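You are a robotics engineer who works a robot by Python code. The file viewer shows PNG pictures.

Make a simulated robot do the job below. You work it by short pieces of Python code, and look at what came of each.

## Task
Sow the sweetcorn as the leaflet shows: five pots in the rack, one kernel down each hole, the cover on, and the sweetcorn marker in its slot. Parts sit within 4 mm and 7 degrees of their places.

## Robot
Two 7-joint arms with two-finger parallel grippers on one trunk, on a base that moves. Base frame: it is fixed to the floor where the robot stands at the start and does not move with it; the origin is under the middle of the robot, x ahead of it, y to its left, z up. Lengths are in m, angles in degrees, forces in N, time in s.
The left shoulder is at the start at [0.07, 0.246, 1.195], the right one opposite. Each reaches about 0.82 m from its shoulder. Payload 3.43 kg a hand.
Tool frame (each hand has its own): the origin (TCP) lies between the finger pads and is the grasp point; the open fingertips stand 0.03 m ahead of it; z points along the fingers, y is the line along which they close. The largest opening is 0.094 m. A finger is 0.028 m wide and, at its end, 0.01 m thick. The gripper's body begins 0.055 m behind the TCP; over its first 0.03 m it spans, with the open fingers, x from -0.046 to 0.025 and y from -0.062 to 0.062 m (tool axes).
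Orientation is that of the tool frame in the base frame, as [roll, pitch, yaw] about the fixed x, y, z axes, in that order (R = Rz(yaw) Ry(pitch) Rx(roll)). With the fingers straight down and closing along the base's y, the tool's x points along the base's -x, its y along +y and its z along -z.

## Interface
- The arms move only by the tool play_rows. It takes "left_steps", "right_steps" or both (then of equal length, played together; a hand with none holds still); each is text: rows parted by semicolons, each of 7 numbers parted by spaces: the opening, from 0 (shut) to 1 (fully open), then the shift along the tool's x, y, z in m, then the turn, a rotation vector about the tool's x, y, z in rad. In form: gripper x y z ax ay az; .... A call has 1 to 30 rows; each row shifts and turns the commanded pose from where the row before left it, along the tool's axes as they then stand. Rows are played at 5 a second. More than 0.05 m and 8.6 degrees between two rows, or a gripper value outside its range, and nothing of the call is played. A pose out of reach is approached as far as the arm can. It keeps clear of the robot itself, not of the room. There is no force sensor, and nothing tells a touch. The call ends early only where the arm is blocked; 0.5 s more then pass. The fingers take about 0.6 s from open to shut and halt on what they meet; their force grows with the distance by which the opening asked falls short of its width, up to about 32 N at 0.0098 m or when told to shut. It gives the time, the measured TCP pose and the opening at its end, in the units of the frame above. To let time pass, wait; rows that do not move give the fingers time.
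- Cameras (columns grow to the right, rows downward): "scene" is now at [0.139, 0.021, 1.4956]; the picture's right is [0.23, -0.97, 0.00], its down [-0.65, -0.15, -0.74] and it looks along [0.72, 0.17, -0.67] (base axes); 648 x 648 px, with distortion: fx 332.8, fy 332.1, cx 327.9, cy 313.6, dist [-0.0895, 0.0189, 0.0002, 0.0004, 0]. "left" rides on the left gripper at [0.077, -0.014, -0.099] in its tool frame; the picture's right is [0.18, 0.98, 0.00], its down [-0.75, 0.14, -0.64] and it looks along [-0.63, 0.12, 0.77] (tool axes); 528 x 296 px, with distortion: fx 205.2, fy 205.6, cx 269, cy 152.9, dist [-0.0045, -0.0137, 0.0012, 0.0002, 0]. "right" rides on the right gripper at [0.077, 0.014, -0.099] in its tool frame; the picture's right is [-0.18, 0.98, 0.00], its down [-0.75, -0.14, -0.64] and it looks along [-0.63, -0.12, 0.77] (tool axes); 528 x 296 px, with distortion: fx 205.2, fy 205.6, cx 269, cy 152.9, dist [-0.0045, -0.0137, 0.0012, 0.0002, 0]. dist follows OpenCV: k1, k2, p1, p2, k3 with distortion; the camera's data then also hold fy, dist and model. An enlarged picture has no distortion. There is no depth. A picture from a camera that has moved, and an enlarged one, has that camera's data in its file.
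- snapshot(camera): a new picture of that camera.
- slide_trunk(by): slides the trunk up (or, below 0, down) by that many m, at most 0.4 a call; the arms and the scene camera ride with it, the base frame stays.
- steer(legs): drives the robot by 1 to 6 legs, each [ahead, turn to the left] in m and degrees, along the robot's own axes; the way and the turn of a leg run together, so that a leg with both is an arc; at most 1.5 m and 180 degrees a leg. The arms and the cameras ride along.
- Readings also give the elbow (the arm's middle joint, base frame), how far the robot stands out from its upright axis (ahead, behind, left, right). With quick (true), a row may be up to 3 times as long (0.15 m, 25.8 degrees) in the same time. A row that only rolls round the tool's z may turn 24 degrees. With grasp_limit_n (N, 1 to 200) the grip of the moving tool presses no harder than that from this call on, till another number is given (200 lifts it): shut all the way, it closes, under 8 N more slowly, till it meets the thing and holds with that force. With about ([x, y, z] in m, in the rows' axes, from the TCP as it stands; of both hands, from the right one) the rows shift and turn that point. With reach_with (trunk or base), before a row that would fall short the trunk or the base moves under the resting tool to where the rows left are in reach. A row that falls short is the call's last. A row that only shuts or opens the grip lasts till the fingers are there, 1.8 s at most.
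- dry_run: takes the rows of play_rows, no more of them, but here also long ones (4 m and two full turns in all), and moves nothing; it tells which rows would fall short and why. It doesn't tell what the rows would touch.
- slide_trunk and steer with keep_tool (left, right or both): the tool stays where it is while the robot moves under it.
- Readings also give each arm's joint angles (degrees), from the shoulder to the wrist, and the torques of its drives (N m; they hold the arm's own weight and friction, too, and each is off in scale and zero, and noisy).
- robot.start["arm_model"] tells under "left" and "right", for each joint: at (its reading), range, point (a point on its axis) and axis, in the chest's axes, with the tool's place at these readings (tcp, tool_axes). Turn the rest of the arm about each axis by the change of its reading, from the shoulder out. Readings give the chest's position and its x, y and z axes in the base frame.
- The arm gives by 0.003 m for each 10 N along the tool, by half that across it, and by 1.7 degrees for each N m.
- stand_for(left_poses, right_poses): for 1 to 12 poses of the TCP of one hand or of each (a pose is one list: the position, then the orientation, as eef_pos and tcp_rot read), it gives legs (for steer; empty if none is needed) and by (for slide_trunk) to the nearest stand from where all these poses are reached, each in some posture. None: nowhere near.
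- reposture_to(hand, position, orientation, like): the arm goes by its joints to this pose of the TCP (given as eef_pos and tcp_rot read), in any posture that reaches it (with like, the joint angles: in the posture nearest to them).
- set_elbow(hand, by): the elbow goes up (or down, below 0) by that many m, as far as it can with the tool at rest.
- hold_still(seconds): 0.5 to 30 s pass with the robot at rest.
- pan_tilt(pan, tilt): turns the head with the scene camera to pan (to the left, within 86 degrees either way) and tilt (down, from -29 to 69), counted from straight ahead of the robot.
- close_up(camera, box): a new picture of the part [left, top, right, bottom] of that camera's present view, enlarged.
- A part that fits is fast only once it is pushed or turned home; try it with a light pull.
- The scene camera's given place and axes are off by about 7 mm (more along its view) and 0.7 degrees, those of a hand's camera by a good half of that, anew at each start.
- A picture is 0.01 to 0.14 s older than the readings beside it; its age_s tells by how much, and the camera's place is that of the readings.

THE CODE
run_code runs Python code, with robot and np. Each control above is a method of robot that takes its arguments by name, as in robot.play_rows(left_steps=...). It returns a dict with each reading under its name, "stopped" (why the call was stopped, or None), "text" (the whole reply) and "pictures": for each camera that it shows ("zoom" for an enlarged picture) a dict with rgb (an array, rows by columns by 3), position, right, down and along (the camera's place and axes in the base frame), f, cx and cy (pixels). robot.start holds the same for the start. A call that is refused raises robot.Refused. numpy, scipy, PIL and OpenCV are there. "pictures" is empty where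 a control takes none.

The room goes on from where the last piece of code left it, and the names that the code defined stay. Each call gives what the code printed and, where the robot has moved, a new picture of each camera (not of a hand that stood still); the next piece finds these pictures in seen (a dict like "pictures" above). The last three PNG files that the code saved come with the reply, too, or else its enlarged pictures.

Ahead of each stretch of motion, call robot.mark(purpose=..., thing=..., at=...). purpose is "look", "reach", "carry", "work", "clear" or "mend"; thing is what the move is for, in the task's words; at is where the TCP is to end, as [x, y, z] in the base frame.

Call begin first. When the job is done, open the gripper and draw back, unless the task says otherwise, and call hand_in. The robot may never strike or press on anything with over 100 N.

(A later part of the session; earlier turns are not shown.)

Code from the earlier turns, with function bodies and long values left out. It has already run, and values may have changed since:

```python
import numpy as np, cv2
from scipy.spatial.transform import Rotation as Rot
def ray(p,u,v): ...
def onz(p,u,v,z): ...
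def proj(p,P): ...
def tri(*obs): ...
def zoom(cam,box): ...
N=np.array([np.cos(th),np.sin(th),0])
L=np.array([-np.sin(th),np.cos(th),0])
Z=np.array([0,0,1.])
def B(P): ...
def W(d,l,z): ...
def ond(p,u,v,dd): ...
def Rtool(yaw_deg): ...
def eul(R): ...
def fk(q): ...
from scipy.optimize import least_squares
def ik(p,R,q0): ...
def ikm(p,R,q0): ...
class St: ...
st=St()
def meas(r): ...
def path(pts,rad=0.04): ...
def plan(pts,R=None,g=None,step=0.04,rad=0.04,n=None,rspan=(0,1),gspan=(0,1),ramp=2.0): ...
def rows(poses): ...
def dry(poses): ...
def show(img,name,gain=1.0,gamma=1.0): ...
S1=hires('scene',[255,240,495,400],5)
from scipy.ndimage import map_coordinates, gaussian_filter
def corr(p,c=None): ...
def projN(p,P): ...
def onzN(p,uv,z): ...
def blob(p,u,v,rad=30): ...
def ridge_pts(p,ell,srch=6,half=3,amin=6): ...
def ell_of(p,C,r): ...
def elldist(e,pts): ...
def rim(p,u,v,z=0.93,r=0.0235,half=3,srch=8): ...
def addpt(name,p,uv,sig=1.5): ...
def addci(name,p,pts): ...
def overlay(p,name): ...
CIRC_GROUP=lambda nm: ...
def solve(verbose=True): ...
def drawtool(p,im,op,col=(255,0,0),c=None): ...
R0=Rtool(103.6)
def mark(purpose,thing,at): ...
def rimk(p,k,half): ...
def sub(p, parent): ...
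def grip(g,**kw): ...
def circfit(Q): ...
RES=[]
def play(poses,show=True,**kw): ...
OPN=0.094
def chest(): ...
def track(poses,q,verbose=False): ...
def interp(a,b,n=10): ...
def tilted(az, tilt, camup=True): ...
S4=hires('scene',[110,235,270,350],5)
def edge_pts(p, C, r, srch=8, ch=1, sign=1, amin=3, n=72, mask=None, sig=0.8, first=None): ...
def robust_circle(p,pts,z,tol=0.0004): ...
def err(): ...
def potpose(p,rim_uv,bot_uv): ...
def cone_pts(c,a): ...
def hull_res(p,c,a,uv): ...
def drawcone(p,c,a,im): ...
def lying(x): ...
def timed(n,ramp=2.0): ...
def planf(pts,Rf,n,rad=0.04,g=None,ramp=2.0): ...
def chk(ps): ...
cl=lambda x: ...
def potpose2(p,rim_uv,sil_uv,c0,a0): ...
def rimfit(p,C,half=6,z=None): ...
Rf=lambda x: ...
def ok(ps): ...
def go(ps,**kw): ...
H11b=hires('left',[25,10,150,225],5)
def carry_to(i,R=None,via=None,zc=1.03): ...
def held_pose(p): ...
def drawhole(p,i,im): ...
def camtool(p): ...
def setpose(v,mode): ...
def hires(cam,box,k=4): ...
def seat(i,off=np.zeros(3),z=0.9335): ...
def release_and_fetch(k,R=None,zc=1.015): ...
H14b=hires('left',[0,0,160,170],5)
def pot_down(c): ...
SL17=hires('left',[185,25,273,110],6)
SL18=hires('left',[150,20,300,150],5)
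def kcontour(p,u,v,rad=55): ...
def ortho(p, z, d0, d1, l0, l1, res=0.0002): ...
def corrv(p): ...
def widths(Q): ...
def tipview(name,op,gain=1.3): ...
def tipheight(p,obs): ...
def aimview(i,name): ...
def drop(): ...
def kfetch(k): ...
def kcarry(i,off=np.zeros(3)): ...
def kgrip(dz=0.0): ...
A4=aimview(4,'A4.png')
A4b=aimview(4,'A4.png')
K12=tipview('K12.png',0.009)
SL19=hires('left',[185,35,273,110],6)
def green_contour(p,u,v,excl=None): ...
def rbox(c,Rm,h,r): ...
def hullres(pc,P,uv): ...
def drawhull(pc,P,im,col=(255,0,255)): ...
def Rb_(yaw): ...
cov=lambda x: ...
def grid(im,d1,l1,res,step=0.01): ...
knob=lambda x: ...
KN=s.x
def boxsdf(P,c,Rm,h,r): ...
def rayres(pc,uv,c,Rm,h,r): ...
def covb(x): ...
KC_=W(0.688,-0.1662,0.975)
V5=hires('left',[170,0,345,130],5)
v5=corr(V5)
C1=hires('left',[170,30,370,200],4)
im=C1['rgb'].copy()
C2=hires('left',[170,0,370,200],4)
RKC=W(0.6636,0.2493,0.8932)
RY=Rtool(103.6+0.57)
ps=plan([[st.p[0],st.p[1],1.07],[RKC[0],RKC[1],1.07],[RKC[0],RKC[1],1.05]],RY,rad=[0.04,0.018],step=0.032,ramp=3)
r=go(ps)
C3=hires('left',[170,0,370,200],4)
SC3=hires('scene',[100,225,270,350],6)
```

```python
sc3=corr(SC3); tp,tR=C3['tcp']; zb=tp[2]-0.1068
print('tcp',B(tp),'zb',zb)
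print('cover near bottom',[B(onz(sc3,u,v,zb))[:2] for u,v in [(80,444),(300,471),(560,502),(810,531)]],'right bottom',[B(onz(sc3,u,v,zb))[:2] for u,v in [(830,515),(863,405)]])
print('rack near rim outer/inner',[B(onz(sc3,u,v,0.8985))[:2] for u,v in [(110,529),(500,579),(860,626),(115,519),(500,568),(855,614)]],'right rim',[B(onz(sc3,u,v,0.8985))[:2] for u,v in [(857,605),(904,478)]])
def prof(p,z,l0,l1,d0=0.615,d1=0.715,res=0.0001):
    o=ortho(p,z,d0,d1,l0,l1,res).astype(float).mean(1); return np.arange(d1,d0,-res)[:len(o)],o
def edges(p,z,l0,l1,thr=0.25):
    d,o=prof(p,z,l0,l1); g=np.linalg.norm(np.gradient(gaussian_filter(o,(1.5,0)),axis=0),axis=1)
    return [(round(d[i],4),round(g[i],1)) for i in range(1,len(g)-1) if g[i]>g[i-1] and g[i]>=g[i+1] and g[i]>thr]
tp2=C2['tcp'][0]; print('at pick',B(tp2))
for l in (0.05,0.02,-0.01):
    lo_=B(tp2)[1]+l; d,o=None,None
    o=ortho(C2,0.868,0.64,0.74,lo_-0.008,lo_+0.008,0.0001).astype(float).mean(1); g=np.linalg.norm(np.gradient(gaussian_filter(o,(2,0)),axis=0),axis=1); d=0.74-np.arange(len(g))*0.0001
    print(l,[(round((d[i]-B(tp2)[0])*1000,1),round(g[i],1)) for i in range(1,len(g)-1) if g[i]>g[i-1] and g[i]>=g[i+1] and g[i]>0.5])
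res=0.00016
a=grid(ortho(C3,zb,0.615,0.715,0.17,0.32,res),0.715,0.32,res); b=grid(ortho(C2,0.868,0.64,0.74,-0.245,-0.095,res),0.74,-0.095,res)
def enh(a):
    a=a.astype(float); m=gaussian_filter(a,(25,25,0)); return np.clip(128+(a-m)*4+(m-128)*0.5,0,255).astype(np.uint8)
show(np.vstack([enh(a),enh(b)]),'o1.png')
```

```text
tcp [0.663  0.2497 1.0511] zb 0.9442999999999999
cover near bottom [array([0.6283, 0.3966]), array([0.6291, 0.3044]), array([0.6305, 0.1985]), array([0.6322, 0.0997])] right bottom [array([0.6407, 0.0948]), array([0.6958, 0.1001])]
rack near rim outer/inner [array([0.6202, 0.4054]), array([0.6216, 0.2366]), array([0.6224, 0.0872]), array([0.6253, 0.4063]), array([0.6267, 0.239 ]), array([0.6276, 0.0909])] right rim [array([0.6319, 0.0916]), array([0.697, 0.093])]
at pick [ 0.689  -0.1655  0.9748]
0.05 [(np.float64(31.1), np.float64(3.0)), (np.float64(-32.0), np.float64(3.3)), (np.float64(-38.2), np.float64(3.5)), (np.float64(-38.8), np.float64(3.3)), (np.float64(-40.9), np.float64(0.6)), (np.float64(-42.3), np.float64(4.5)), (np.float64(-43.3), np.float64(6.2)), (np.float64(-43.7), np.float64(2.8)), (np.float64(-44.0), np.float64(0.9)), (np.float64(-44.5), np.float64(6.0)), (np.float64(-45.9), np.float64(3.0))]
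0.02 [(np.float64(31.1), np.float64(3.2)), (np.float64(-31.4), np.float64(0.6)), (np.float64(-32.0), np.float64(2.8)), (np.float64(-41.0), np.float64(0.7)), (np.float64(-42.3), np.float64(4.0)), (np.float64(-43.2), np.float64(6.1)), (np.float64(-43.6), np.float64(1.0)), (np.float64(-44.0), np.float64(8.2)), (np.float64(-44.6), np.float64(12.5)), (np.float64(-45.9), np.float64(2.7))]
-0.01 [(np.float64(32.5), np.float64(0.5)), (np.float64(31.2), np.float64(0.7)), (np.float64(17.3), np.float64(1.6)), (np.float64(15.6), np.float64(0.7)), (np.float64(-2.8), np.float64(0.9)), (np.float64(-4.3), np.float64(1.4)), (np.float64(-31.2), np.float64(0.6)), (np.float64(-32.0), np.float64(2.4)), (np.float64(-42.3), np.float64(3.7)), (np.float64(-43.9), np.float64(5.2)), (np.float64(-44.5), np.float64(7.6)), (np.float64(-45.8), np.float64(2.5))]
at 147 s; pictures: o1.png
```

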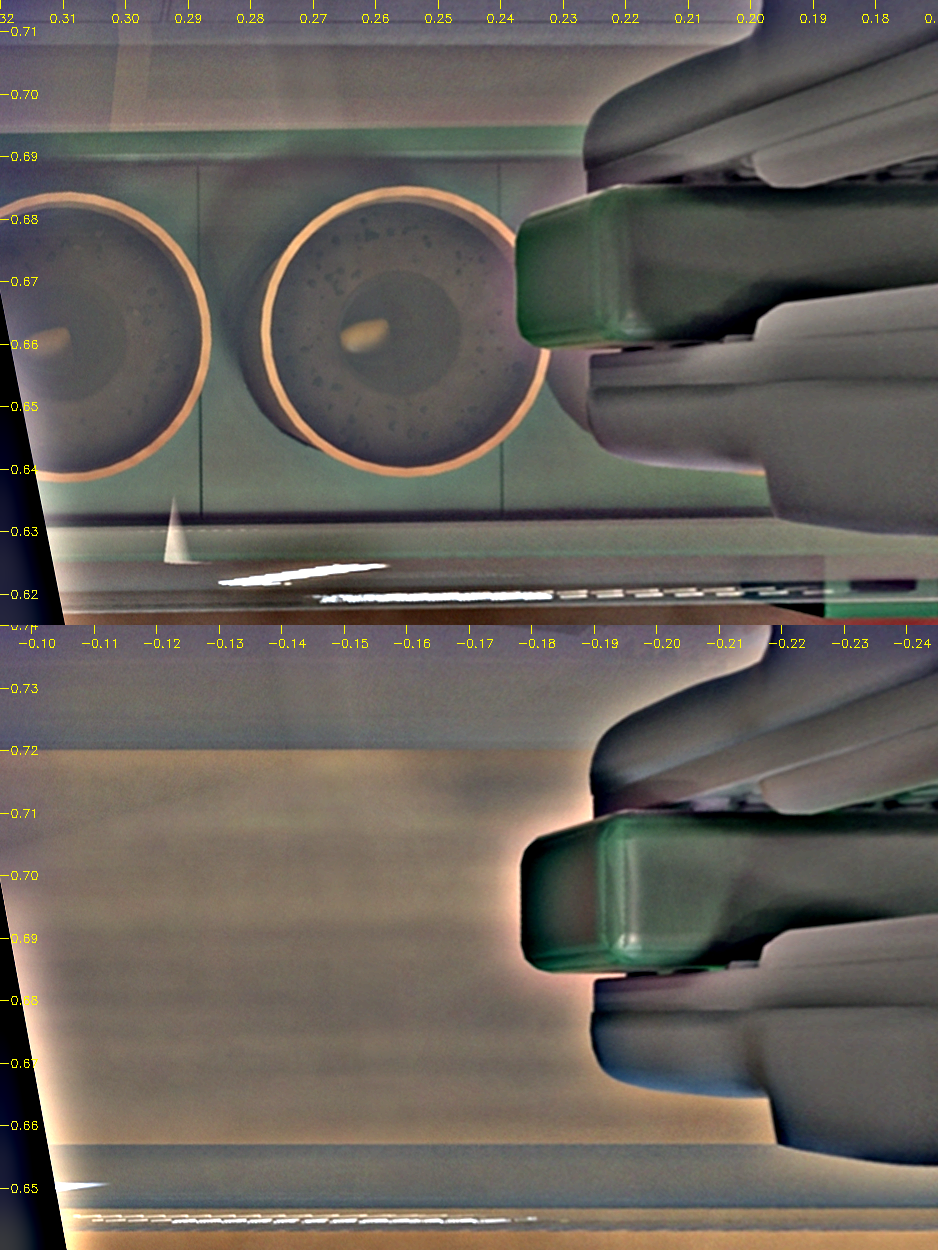

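```python
RY2=Rtool(103.6+0.35); tgt=st.p+N*0.0007; tgt[2]=1.0105
ps=plan([[tgt[0],tgt[1],1.035],tgt],RY2,rad=0.005,step=0.013,rspan=(0,0.4)); ps+=[ps[-1]]
r=go(ps)
C4=hires('left',[170,0,370,200],4); SC4=hires('scene',[100,235,270,350],6); show(SC4['rgb'],'SC4.png',1.4,0.8)
tp,tR=C4['tcp']; zb=tp[2]-0.1068; print(B(tp),zb)
a=grid(ortho(C4,0.901,0.615,0.715,0.17,0.32,res),0.715,0.32,res)
b=grid(ortho(SC4,0.901,0.60,0.72,0.07,0.43,0.00038),0.72,0.43,0.00038,0.02)
show(np.vstack([enh(a)[:,:930],enh(b)[:,:930]]),'o1.png')
```

```text
t 148.6 stop None cmd [0.6643 0.2493 1.0105] err mm [ 0.3246  1.1409 -1.    ] rot err [ 0.1   0.02 -0.05] open 0.0135 q [87.2, 124.0, 91.7, 108.2, -54.2, -108.1, -39.6] elbow [0.3368 0.3092 1.204 ]
[0.6646 0.2504 1.0095] 0.9027000000000001
at 149 s; pictures: scene, left, SC4.png, o1.png
```

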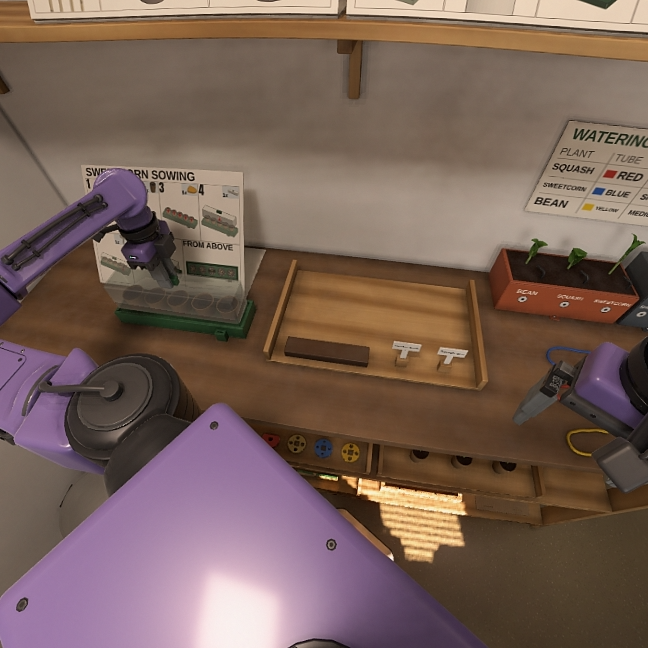

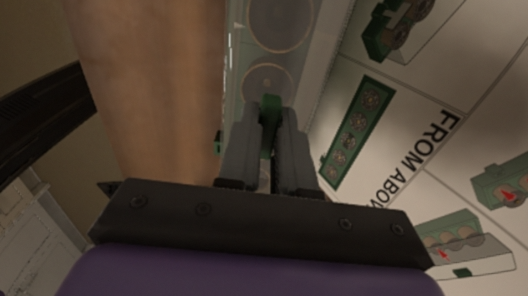

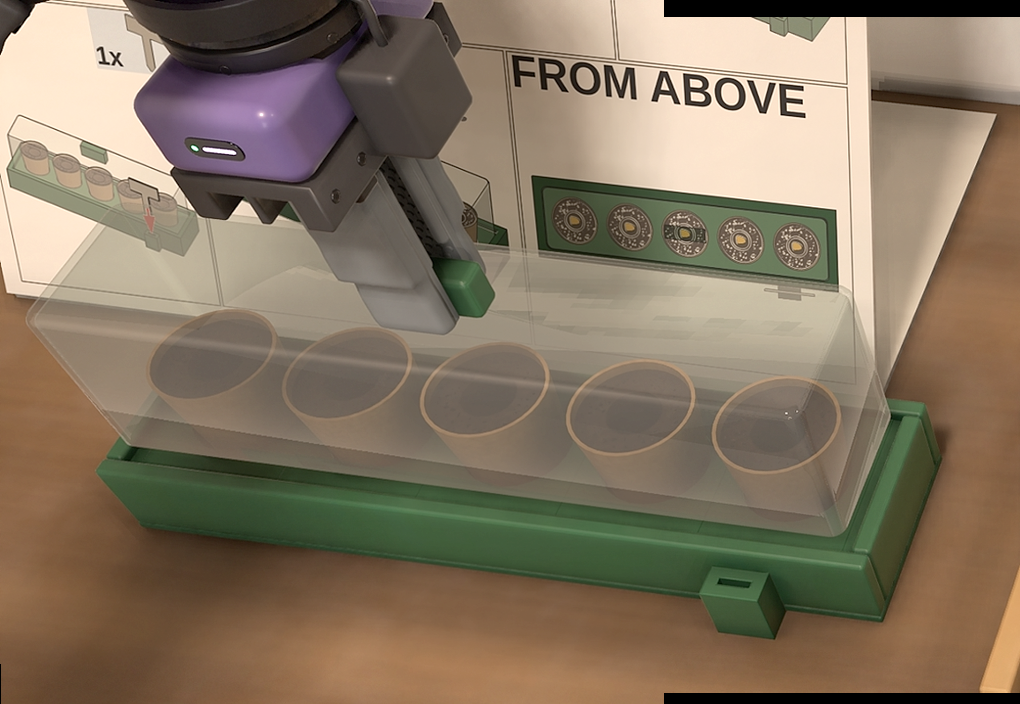

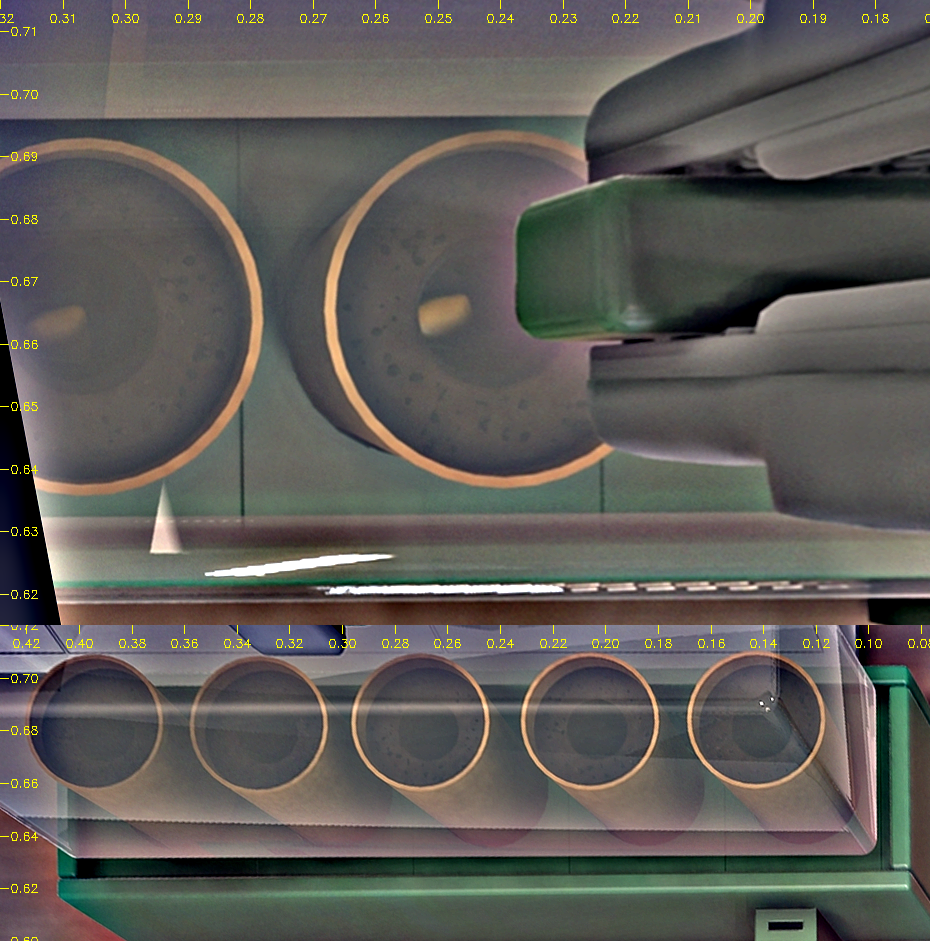

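```python
mark('work','cover',[st.p[0],st.p[1],0.999])
tgt=st.p-N*0.0004-L*0.0007
ps=[(np.array([tgt[0],tgt[1],z]),st.R.copy(),st.g) for z in (1.008,1.004,1.001,0.999,0.998,0.998)]
r=go(ps); print(r['left_joint torques'],RES[-2]['left_joint torques'])
C5=hires('left',[170,0,370,200],4); SC5=hires('scene',[100,235,270,350],6); show(SC5['rgb'],'SC5.png',1.4,0.8)
a=grid(ortho(C5,0.8932,0.615,0.715,0.17,0.32,res),0.715,0.32,res)
b=grid(ortho(SC5,0.8985,0.60,0.72,0.07,0.43,0.00038),0.72,0.43,0.00038,0.02)
show(np.vstack([enh(a)[:,:930],enh(b)[:,:930]]),'o1.png')
```

```text
t 149.9 stop None cmd [0.6639 0.2486 0.998 ] err mm [1.4583 1.0461 2.2   ] rot err [ 0.12 -0.07 -0.05] open 0.0135 q [87.7, 123.8, 89.8, 108.1, -55.8, -106.1, -40.4] elbow [0.3335 0.3113 1.2005]
[-0.26, 2.08, 5.48, -1.16, -0.02, 0.24, -0.09] [1.57, 1.78, 7.85, -1.75, -0.03, 0.2, 0.01]
at 150 s; pictures: scene, left, SC5.png, o1.png
```

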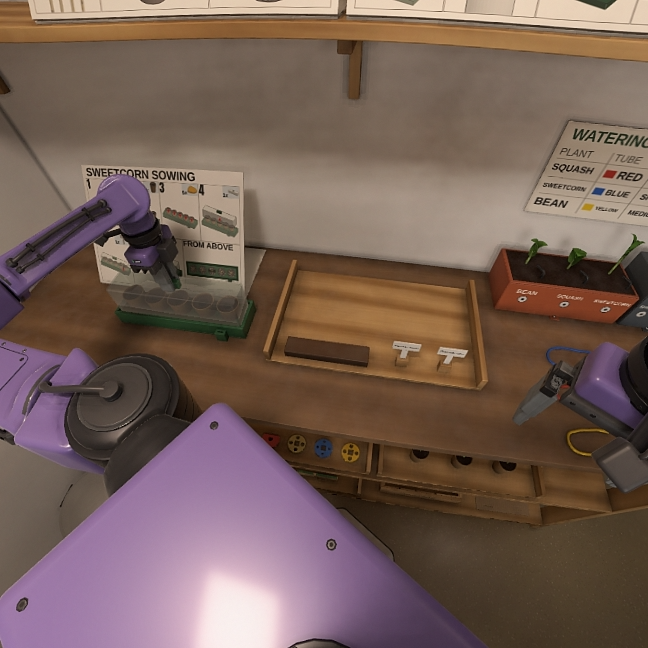

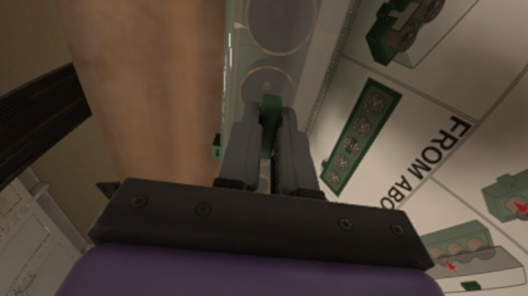

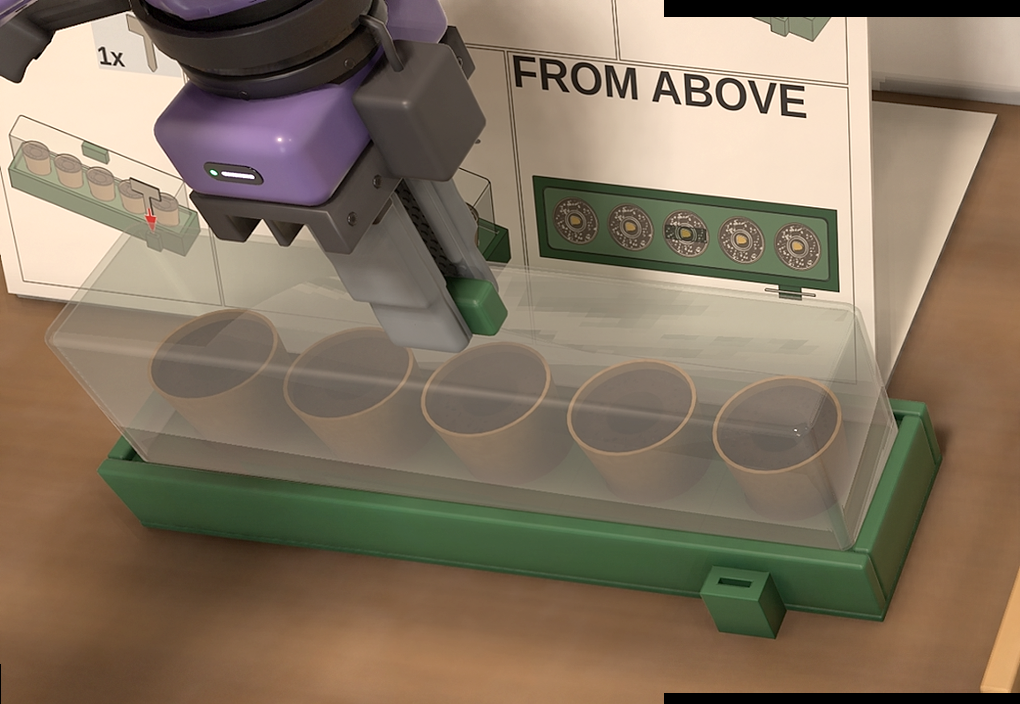

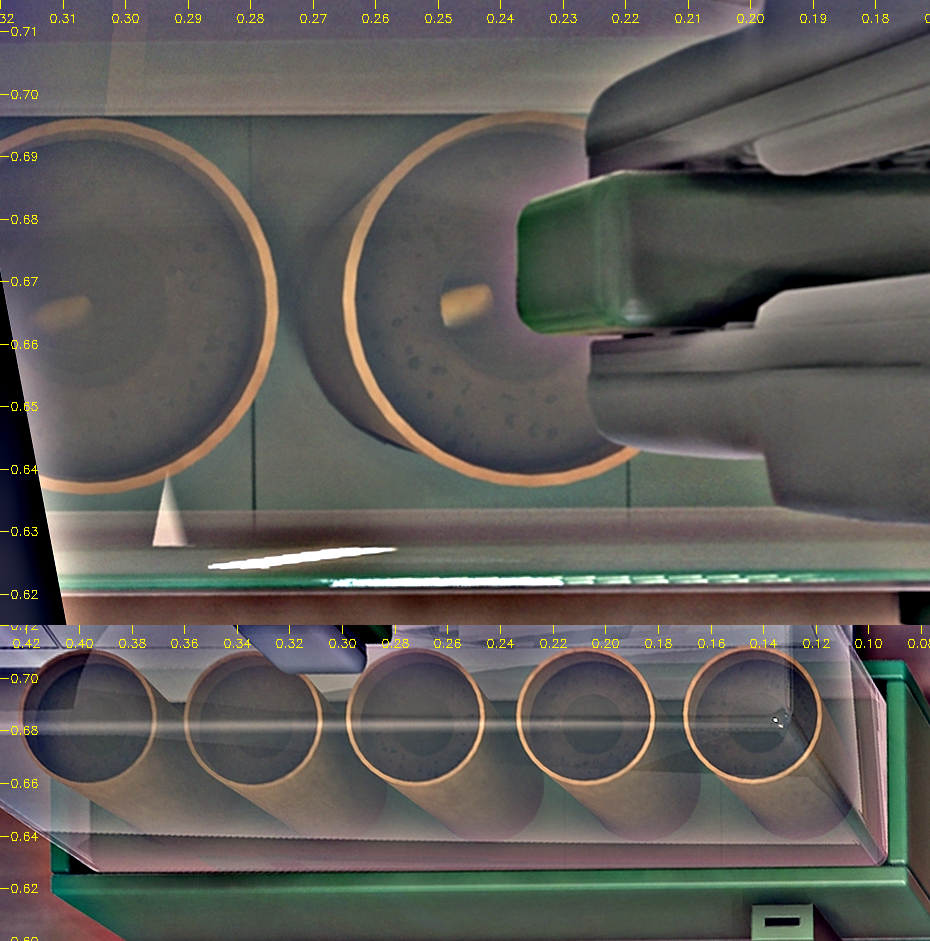

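```python
s1=corr(S1); h14=corr(H14b)
mo=[(s1,[(930,534.5),(990,542.5),(1050,551),(1054,562),(1043,583),(1030,588),(990,582),(940,574.5),(905,569),(905,558),(915,538)]),(h14,[(270,456),(330,431),(380,411),(410,433),(450,508),(497,592),(527,651),(515,674),(455,721),(425,720),(350,610),(265,484)]),(corrv(H11b),[(345,893),(390,840),(408,847),(428,878),(340,924),(390,993)])]
def plate(x):
    Rm=Rb_(x[3])@Rot.from_rotvec([x[4],x[5],0]).as_matrix(); return W(x[0],x[1],x[2]),Rm,[0.00125,x[6],x[7]],0.0004
s=least_squares(lambda x:np.r_[np.concatenate([rayres(p,uv,*plate(x)) for p,uv in mo]),x[3:6]*2],[0.607,-0.35,0.94,0.001,0.001,0.001,0.027,0.011],x_scale=[.001]*3+[.02]*3+[.001]*2,loss='soft_l1',f_scale=0.3,jac='3-point',diff_step=1e-4)
MP=s.x; print(MP,np.degrees(MP[3:6]),s.fun.round(1))
print('holder top',B(tri((s1,971,619),(h14,566,525))[0]), 'stem',B(ond(s1,950,577,MP[0]-0.00125)),B(ond(s1,982,582,MP[0]-0.00125)),B(ond(s1,928,613,MP[0]-0.00125)),B(ond(s1,958,618,MP[0]-0.00125)))
# socket corners
sc4=corr(S4); a17=corr(SL17); a18=corr(SL18)
print('socket top near-left',*[B(x) if i==0 else x for i,x in enumerate(tri((sc4,529,524),(a17,139,152),(a18,222,252)))])
print('socket top near-right',*[B(x) if i==0 else x for i,x in enumerate(tri((sc4,577,531),(a17,142,313),(a18,233,409)))])
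zs=tri((sc4,529,524),(a17,139,152),(a18,222,252))[0][2]
res2=0.0001
show(np.hstack([grid(ortho(p,zs,0.595,0.635,0.118,0.150,res2),0.635,0.150,res2,0.01) for p in (SL17,SL18,SL19)]),'o1.png',1.6,0.7)
show(np.hstack([grid(ortho(p,zs,0.595,0.635,0.118,0.150,res2),0.635,0.150,res2,0.01) for p in (A4,A4b,SC5)]),'o2.png',1.6,0.7)
```

```text
[ 0.6081 -0.3619  0.9387  0.0108  0.03    0.0127  0.0393  0.0121] [0.6177 1.7169 0.7269] [-0.1  0.  -0.  -1.2 -1.2  0.2  0.1 -0.1 -0.3 -1.2 -1.2 -1.2 -1.2 -1.2
  0.6  0.4  0.4 -0.1 -1.2 -1.2  0.1 -0.1 -0.4 -1.2 -1.2 -0.3 -0.2  0.
  0.5  0.   0.1  0. ]
holder top [ 0.6048 -0.365   0.899 ] stem [ 0.6069 -0.3501  0.9261] [ 0.6069 -0.3627  0.9256] [ 0.6069 -0.3493  0.8963] [ 0.6069 -0.3617  0.8956]
socket top near-left [0.6079 0.1504 0.8875] [0.0001, 0.0004, 0.0004]
socket top near-right [0.608  0.1264 0.8874] [0.0004, 0.0005, 0.0003]
at 150 s; pictures: o1.png, o2.png
```

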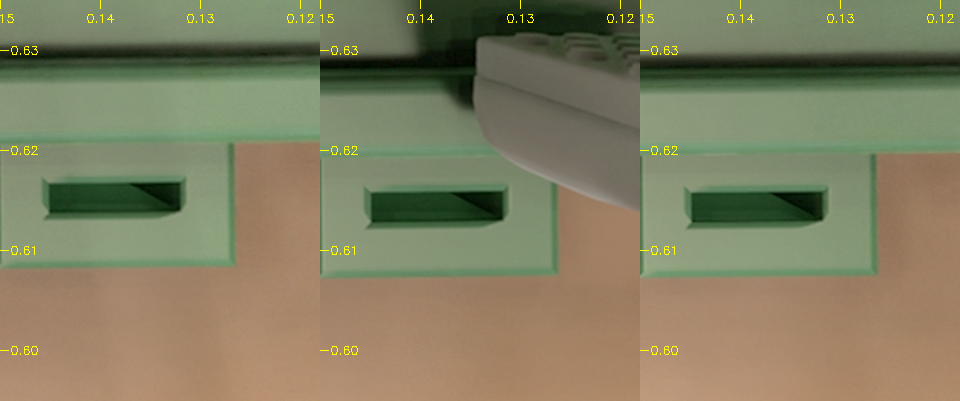

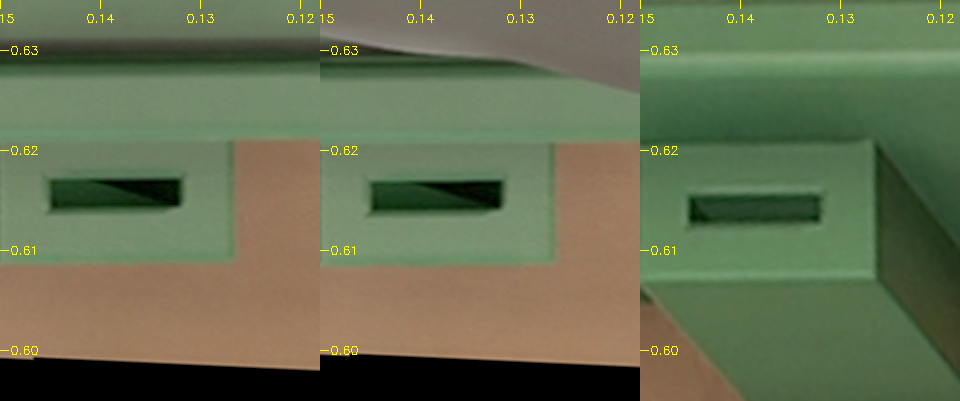

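```python
def ontool(p,u,v,x=0.014):
    tp,tR=p['tcp']; o,d=ray(corr(p),u,v); o=tR.T@(o-tp); d=tR.T@d; return (o+d*(x-o[0])/d[0])*1000
print('far finger',[ontool(K12,u,v).round(1) for u,v in [(373,215),(455,232),(472,358),(520,373),(535,450),(552,530),(568,598)]])
print('near finger',[ontool(K12,u,v).round(1) for u,v in [(297,200),(205,200),(181,317),(144,317),(125,420),(100,495),(80,595)]])
print('far, upper',[ontool(C3,u,v).round(1) for u,v in [(552,535),(565,615),(585,670),(607,763),(625,772)]])
mo2=[(s1,mo[0][1]),(h14,mo[1][1]),mo[2]]
for nm,a,b in [('TL',(918,533),(252,466)),('TR',(1058,552),(438,733)),('BR',(1039,589),(532,660)),('BL',(901,568),(396,410))]:
    P,e=tri((s1,*a),(h14,*b)); print(nm,B(P),e)
```

```text
far finger [array([14. ,  4.3, 29.1]), array([14. , 13.8, 28.3]), array([14. , 13.6,  2.3]), array([14. , 18.3,  0.9]), array([ 14. ,  18.3, -11.4]), array([ 14. ,  18.4, -22.2]), array([ 14. ,  18.5, -30.2])]
near finger [array([14. , -4.5, 29.5]), array([ 14. , -14.7,  25.8]), array([ 14. , -15. ,   1.3]), array([ 14. , -18.3,   0.3]), array([ 14. , -18. , -15.9]), array([ 14. , -18.6, -25.9]), array([ 14. , -18.3, -36.9])]
far, upper [array([14. , 21.6,  0.9]), array([ 14. ,  20.8, -17.7]), array([ 14. ,  21.8, -27.8]), array([ 14. ,  21.8, -42.1]), array([ 14. ,  23.6, -43. ])]
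TL [ 0.6081 -0.3302  0.9524] [0.0006, 0.0006]
TR [ 0.6088 -0.3838  0.9509] [0.0006, 0.0006]
BR [ 0.6074 -0.3845  0.9245] [0.0009, 0.0009]
BL [ 0.6078 -0.3302  0.9261] [0.0006, 0.0006]
at 150 s; pictures: none, as the robot has not moved
```

```python
mark('clear','cover',[st.p[0],st.p[1],1.04])
r=go([(st.p+Z*0.001,st.R.copy(),0.024/OPN)])
MK=W(0.608,-0.357,0.9517)
mark('reach','sweetcorn marker',MK+Z*0.019)
ps=plan([[st.p[0],st.p[1],1.045],[MK[0],MK[1],1.04],[MK[0],MK[1],1.0]],R0,g=0.02/OPN,rad=[0.025,0.04],step=0.045,gspan=(0.3,0.4)); chk(ps); ps+=[ps[-1]]
r=go(ps)
MA=hires('left',[215,20,320,190],6); show(MA['rgb'],'MA.png',1.1,0.9)
SM=hires('scene',[400,290,508,398],6); show(SM['rgb'],'SM.png',1.1,0.9)
```

```text
t 150.8 stop None cmd [0.6639 0.2486 0.999 ] err mm [-0.5232  0.0851  0.7   ] rot err [ 0.12 -0.07 -0.05] open 0.0244 q [87.7, 124.0, 89.6, 108.3, -56.0, -105.9, -40.5] elbow [0.3334 0.3124 1.2044]
rows 17 max step 0.045 turn 0.0
t 154.8 stop None cmd [ 0.608 -0.357  1.   ] err mm [-0.2245 -1.3617 -1.6   ] rot err [0.1  0.02 0.3 ] open 0.0206 q [79.2, 28.1, 102.5, 92.2, -58.0, -120.6, 45.4] elbow [ 0.6034 -0.0218  1.15  ]
at 155 s; pictures: scene, left, MA.png, SM.png
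```

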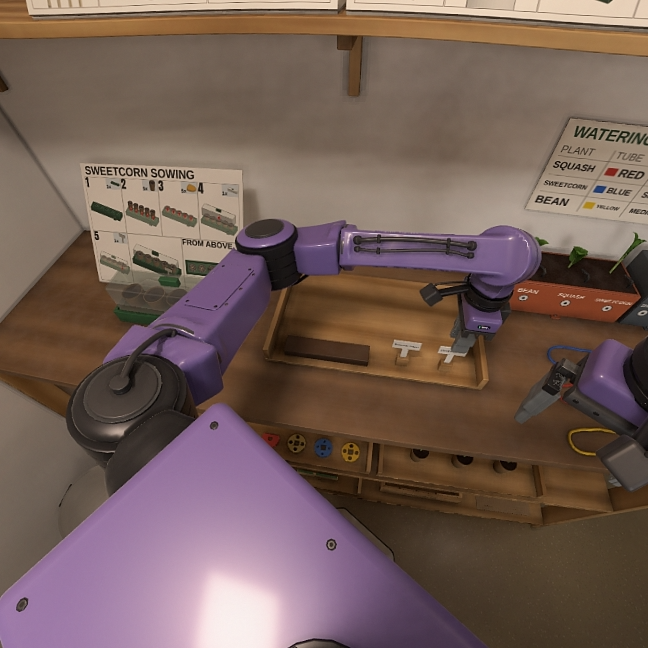

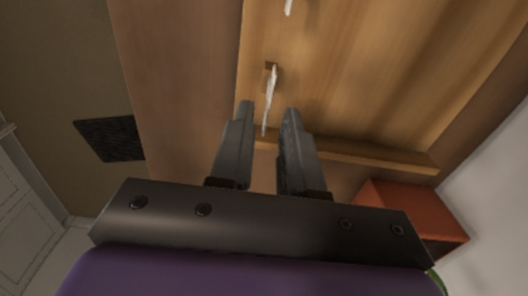

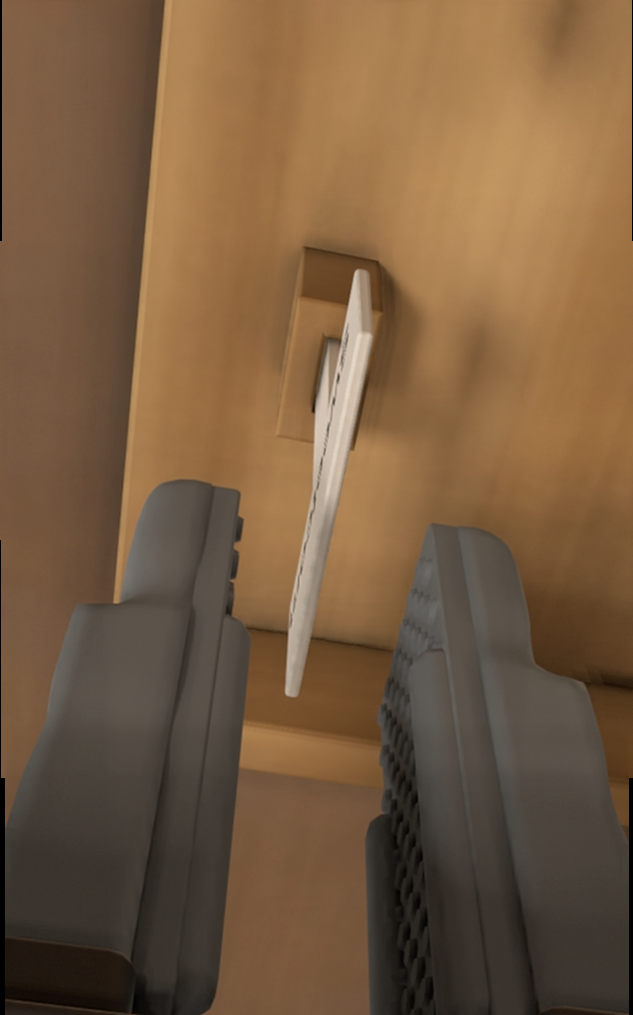

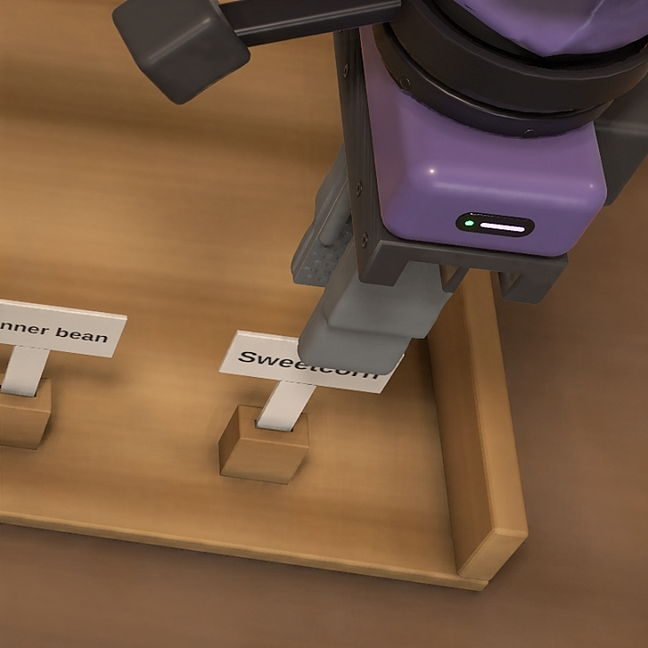

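```python
ma=corr(MA); sm=corr(SM)
for nm,obs_ in {'TL':[(ma,365,334),(s1,918.5,533),(h14,254,467)],'TR':[(ma,292,692),(s1,1057.5,551.5),(h14,438,731)],'BL':[(ma,361,272),(s1,901.5,567),(h14,394,411)],
  'holderNL':[(ma,300,296),(sm,233,428) ],'holderNR':[(ma,276,435),(sm,309,446)],'holderFL':[(ma,383,312),(sm,239,405),(h14,593,430)]}.items():
    P,e=tri(*obs_); print(nm,B(P),e)
for z in (0.894,0.897): print(z,'stem left edge',B(onz(ma,334,343,z)),'holder',B(onz(ma,300,296,z)),B(onz(ma,383,312,z)))
print('top by hand view',B(onz(ma,365,334,0.9524)),B(onz(ma,292,692,0.951)),'tcp',B(MA['tcp'][0]))
```

```text
TL [ 0.6083 -0.3303  0.9523] [0.0002, 0.0006, 0.0005]
TR [ 0.6088 -0.3835  0.9508] [0.0002, 0.0008, 0.0007]
BL [ 0.6081 -0.3304  0.9268] [0.0005, 0.0005, 0.0009]
holderNL [ 0.6015 -0.342   0.9017] [0.0013, 0.0013]
holderNR [ 0.6017 -0.3685  0.8961] [0.0003, 0.0003]
holderFL [ 0.6152 -0.3444  0.8945] [0.0012, 0.0007, 0.0019]
0.894 stem left edge [ 0.6087 -0.3522  0.894 ] holder [ 0.6019 -0.3458  0.894 ] [ 0.6156 -0.3457  0.894 ]
0.897 stem left edge [ 0.6085 -0.3511  0.897 ] holder [ 0.6018 -0.3448  0.897 ] [ 0.6153 -0.3448  0.897 ]
top by hand view [ 0.6084 -0.3301  0.9524] [ 0.6086 -0.3833  0.951 ] tcp [ 0.6078 -0.3584  0.9984]
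at 155 s; pictures: none, as the robot has not moved
```

```python
RM=Rot.from_rotvec(N*np.radians(1.6)).as_matrix()@Rtool(103.6+0.05)
MT=W(0.6085,-0.3568,0.9516); tgt=MT-RM[:,2]*0.019
mark('reach','sweetcorn marker',tgt)
ps=plan([tgt-err()*0.5],RM,g=0.014/OPN,step=0.013,gspan=(0,0.3),rspan=(0,0.6)); ps+=[ps[-1]]
r=go(ps)
MB=hires('left',[215,40,320,190],6); show(MB['rgb'],'MB.png',1.1,0.9)
mb=corr(MB); print(B(meas(r)[0]))
```

```text
t 156.1 stop None cmd [ 0.6086 -0.3566  0.9714] err mm [-0.089  -1.1728 -0.6926] rot err [ 0.22 -0.05  0.45] open 0.0145 q [76.3, 27.0, 101.7, 90.6, -61.3, -120.0, 44.5] elbow [ 0.6007 -0.0264  1.1368]
[ 0.6085 -0.3578  0.9707]
at 156 s; pictures: scene, left, MB.png
```

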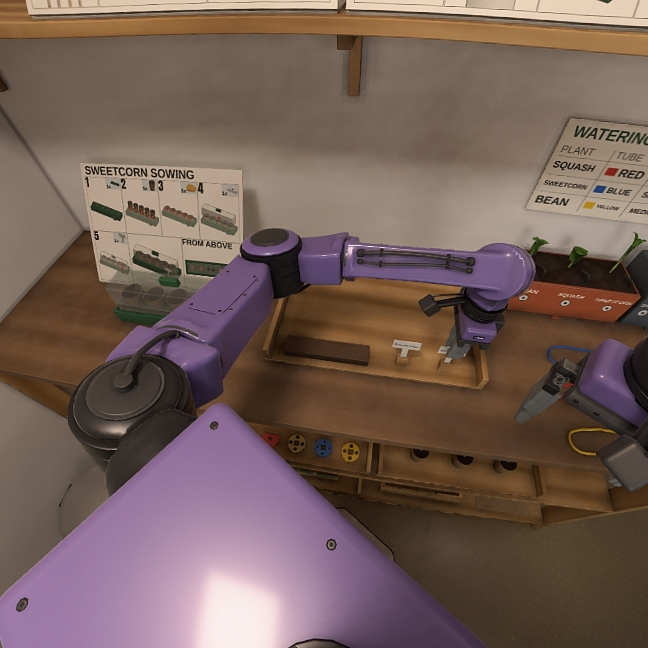

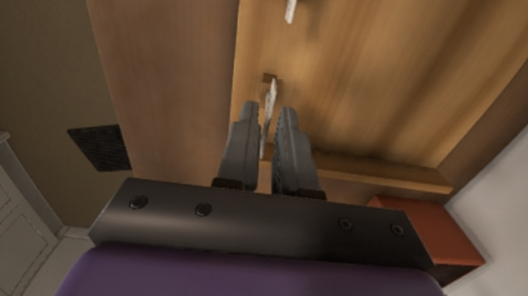

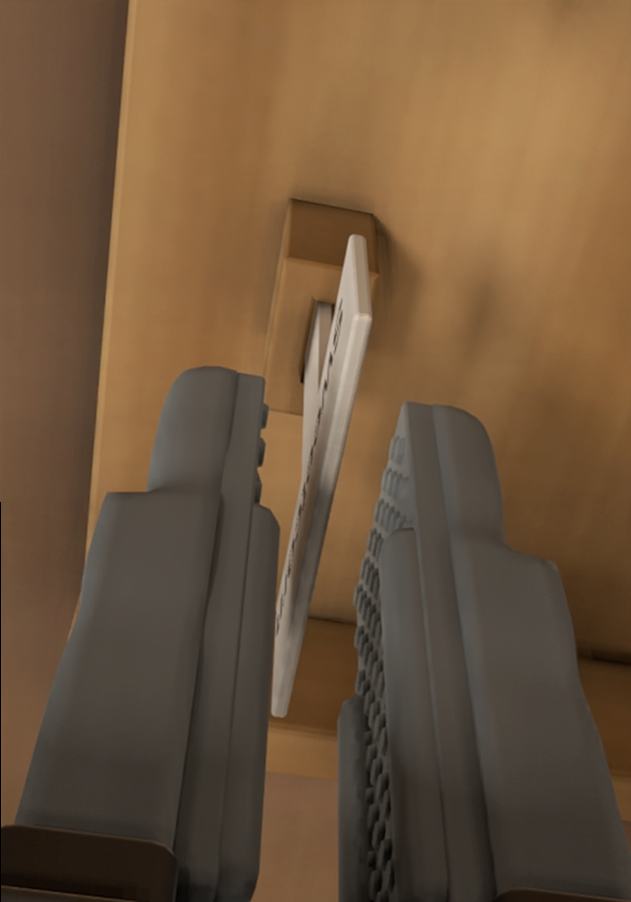

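```python
tp,tR=MB['tcp']
ya=[tR.T@(onz(mb,u,v,z)-tp) for u,v,z in [(363,317,0.9523),(279,713,0.9508),(357,238,0.9265),(325,305,0.895)]]; print(np.array(ya)*1000)
dy=np.mean([a[1] for a in ya[:3]]); assert abs(dy)<0.001
r=go([(st.p+st.R[:,1]*dy,st.R.copy(),x/OPN) for x in (0.009,0.005,0.0,0.0)],grasp_limit_n=15)
MC=hires('left',[215,40,320,190],6); show(MC['rgb'],'MC.png',1.1,0.9)
assert r['left_opening']>0.0008
SLOT=W(0.6148,0.1384,0.8875)
mark('carry','sweetcorn marker',SLOT+Z*0.075)
RS=Rtool(103.6+0.4)
p0=st.p.copy(); up=-st.R[:,2]
ps=[(p0+up*x,st.R.copy(),0.0) for x in (0.005,0.016,0.030)]
sv=st.p.copy(); st.p=ps[-1][0]
rest=plan([p0+up*0.075,W(0.608,0.06,1.04),[SLOT[0],SLOT[1],1.035],[SLOT[0],SLOT[1],1.005]],RS,rad=[0.035,0.03,0.015],step=0.04,rspan=(0.15,0.8),ramp=1.5); st.p=sv
ps=ps+rest+[rest[-1]]; chk(ps); r=go(ps)
MD=hires('left',[215,20,320,170],6); show(MD['rgb'],'MD.png',1.4,0.8)
SD=hires('scene',[175,255,283,363],6); show(SD['rgb'],'SD.png',1.3,0.8)
```

```text
[[ 27.2563   0.3179  19.2662]
 [-26.5504   0.2671  19.0759]
 [ 25.7297   0.3166  45.031 ]
 [  4.1208   0.1825  75.8673]]
t 157.2 stop None cmd [ 0.6089 -0.3566  0.9714] err mm [-0.0744 -1.1464 -1.0926] rot err [ 0.22 -0.05  0.45] open 0.0011 q [76.3, 26.9, 101.7, 90.5, -61.3, -120.0, 44.5] elbow [ 0.6007 -0.0264  1.1368]
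rows 19 max step 0.040 turn 0.2
t 161.4 stop None cmd [0.6148 0.1384 1.005 ] err mm [-1.475  0.784 -0.3  ] rot err [-0.05  0.19  0.1 ] open 0.0012 q [82.3, 125.6, 95.0, 130.1, -54.5, -104.3, -20.7] elbow [0.3273 0.3093 1.2149]
at 161 s; pictures: scene, left, MC.png, MD.png, SD.png
```

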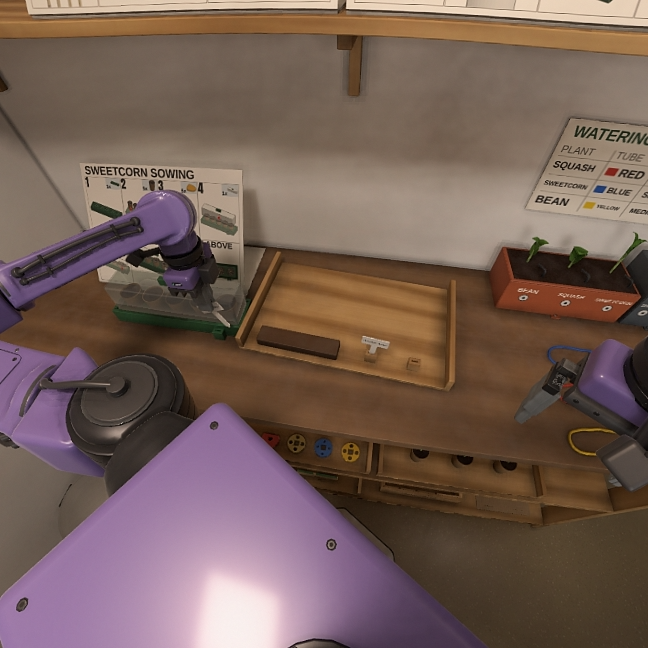

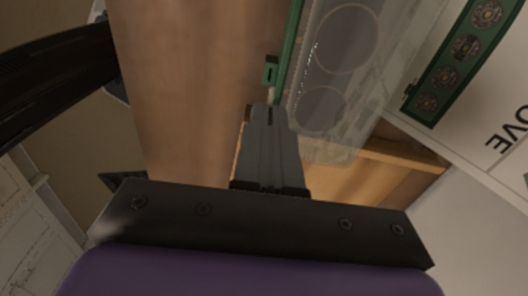

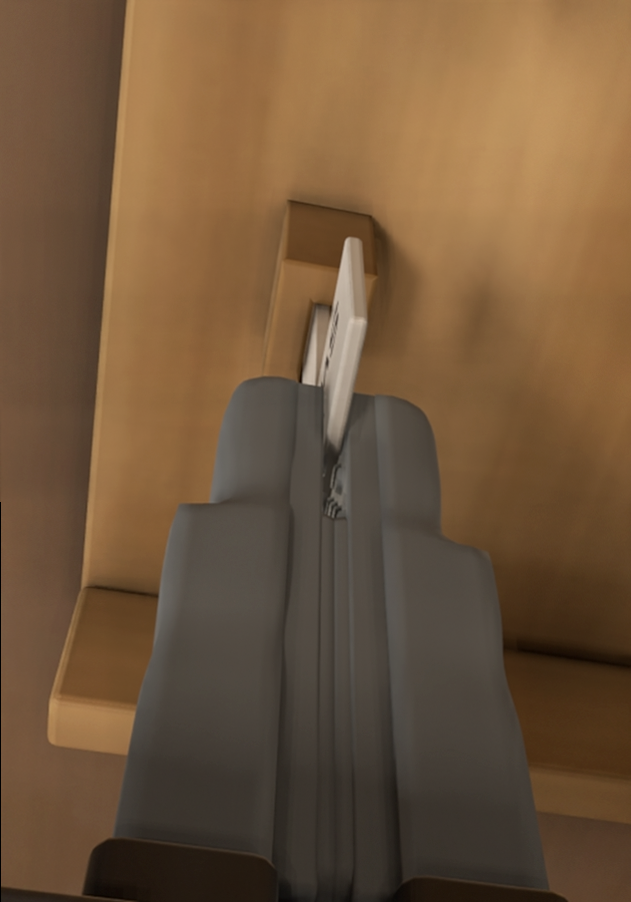

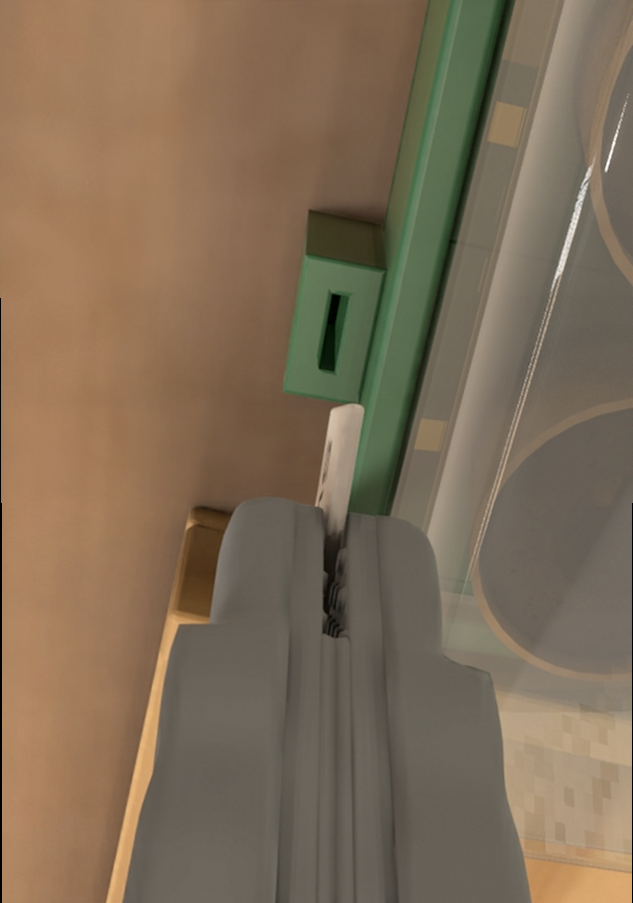

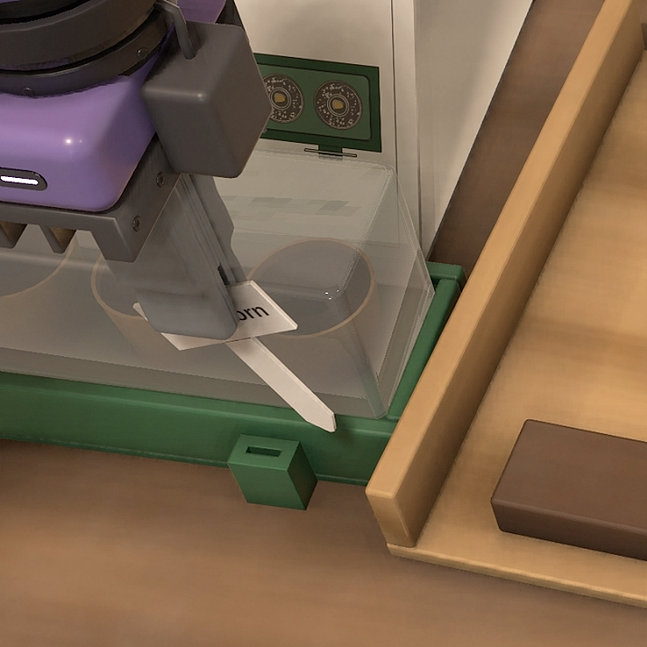

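```python
ST=hires('scene',[215,240,475,400],5); show(ST['rgb'],'ST.png',1.1,0.85)
sd=corr(SD); tp,tR=MD['tcp']; dm=B(tp)[0]
pts={k:ond(sd,*uv,dm) for k,uv in dict(tip=(334,431),TR=(252,281),BR=(298,327),BL=(181,349),TL=(133,305),s1=(228,344),s2=(255,337),s3=(306,418),s4=(332,412)).items()}
for k,P in pts.items(): print(k,B(P),(tR.T@(P-tp)*1000).round(1))
print('socket NL now',B(onz(sd,229,463,0.8875)),B(onz(sd,287,471,0.8875)),'slot',B(onz(sd,264,452,0.8875)),'hand view',B(onz(corr(MD),333,331,0.8875)))
res2=0.0001
show(np.hstack([grid(ortho(p,0.8875,0.595,0.635,0.118,0.155,res2),0.635,0.155,res2,0.01) for p in (MD,SD,SC5)]),'o2.png',1.6,0.7)
```

```text
tip [0.6133 0.1079 0.9099] [-31.3   0.1  94.8]
TR [0.6133 0.1147 0.9959] [-24.5  -0.2   8.8]
BR [0.6133 0.1047 0.9729] [-34.5  -0.2  31.8]
BL [0.6133 0.1546 0.9502] [15.4  0.3 54.5]
TL [0.6133 0.1648 0.9733] [25.6  0.3 31.4]
s1 [0.6133 0.1349 0.9572] [-4.3  0.1 47.5]
s2 [0.6133 0.123  0.9636] [-16.2   0.   41.1]
s3 [0.6133 0.1171 0.9161] [-22.1   0.1  88.6]
s4 [0.6133 0.1054 0.9225] [-33.8  -0.   82.2]
socket NL now [0.607  0.1531 0.8875] [0.607  0.13   0.8875] slot [0.6139 0.1418 0.8875] hand view [0.614  0.1431 0.8875]
at 161 s; pictures: ST.png, o2.png
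```

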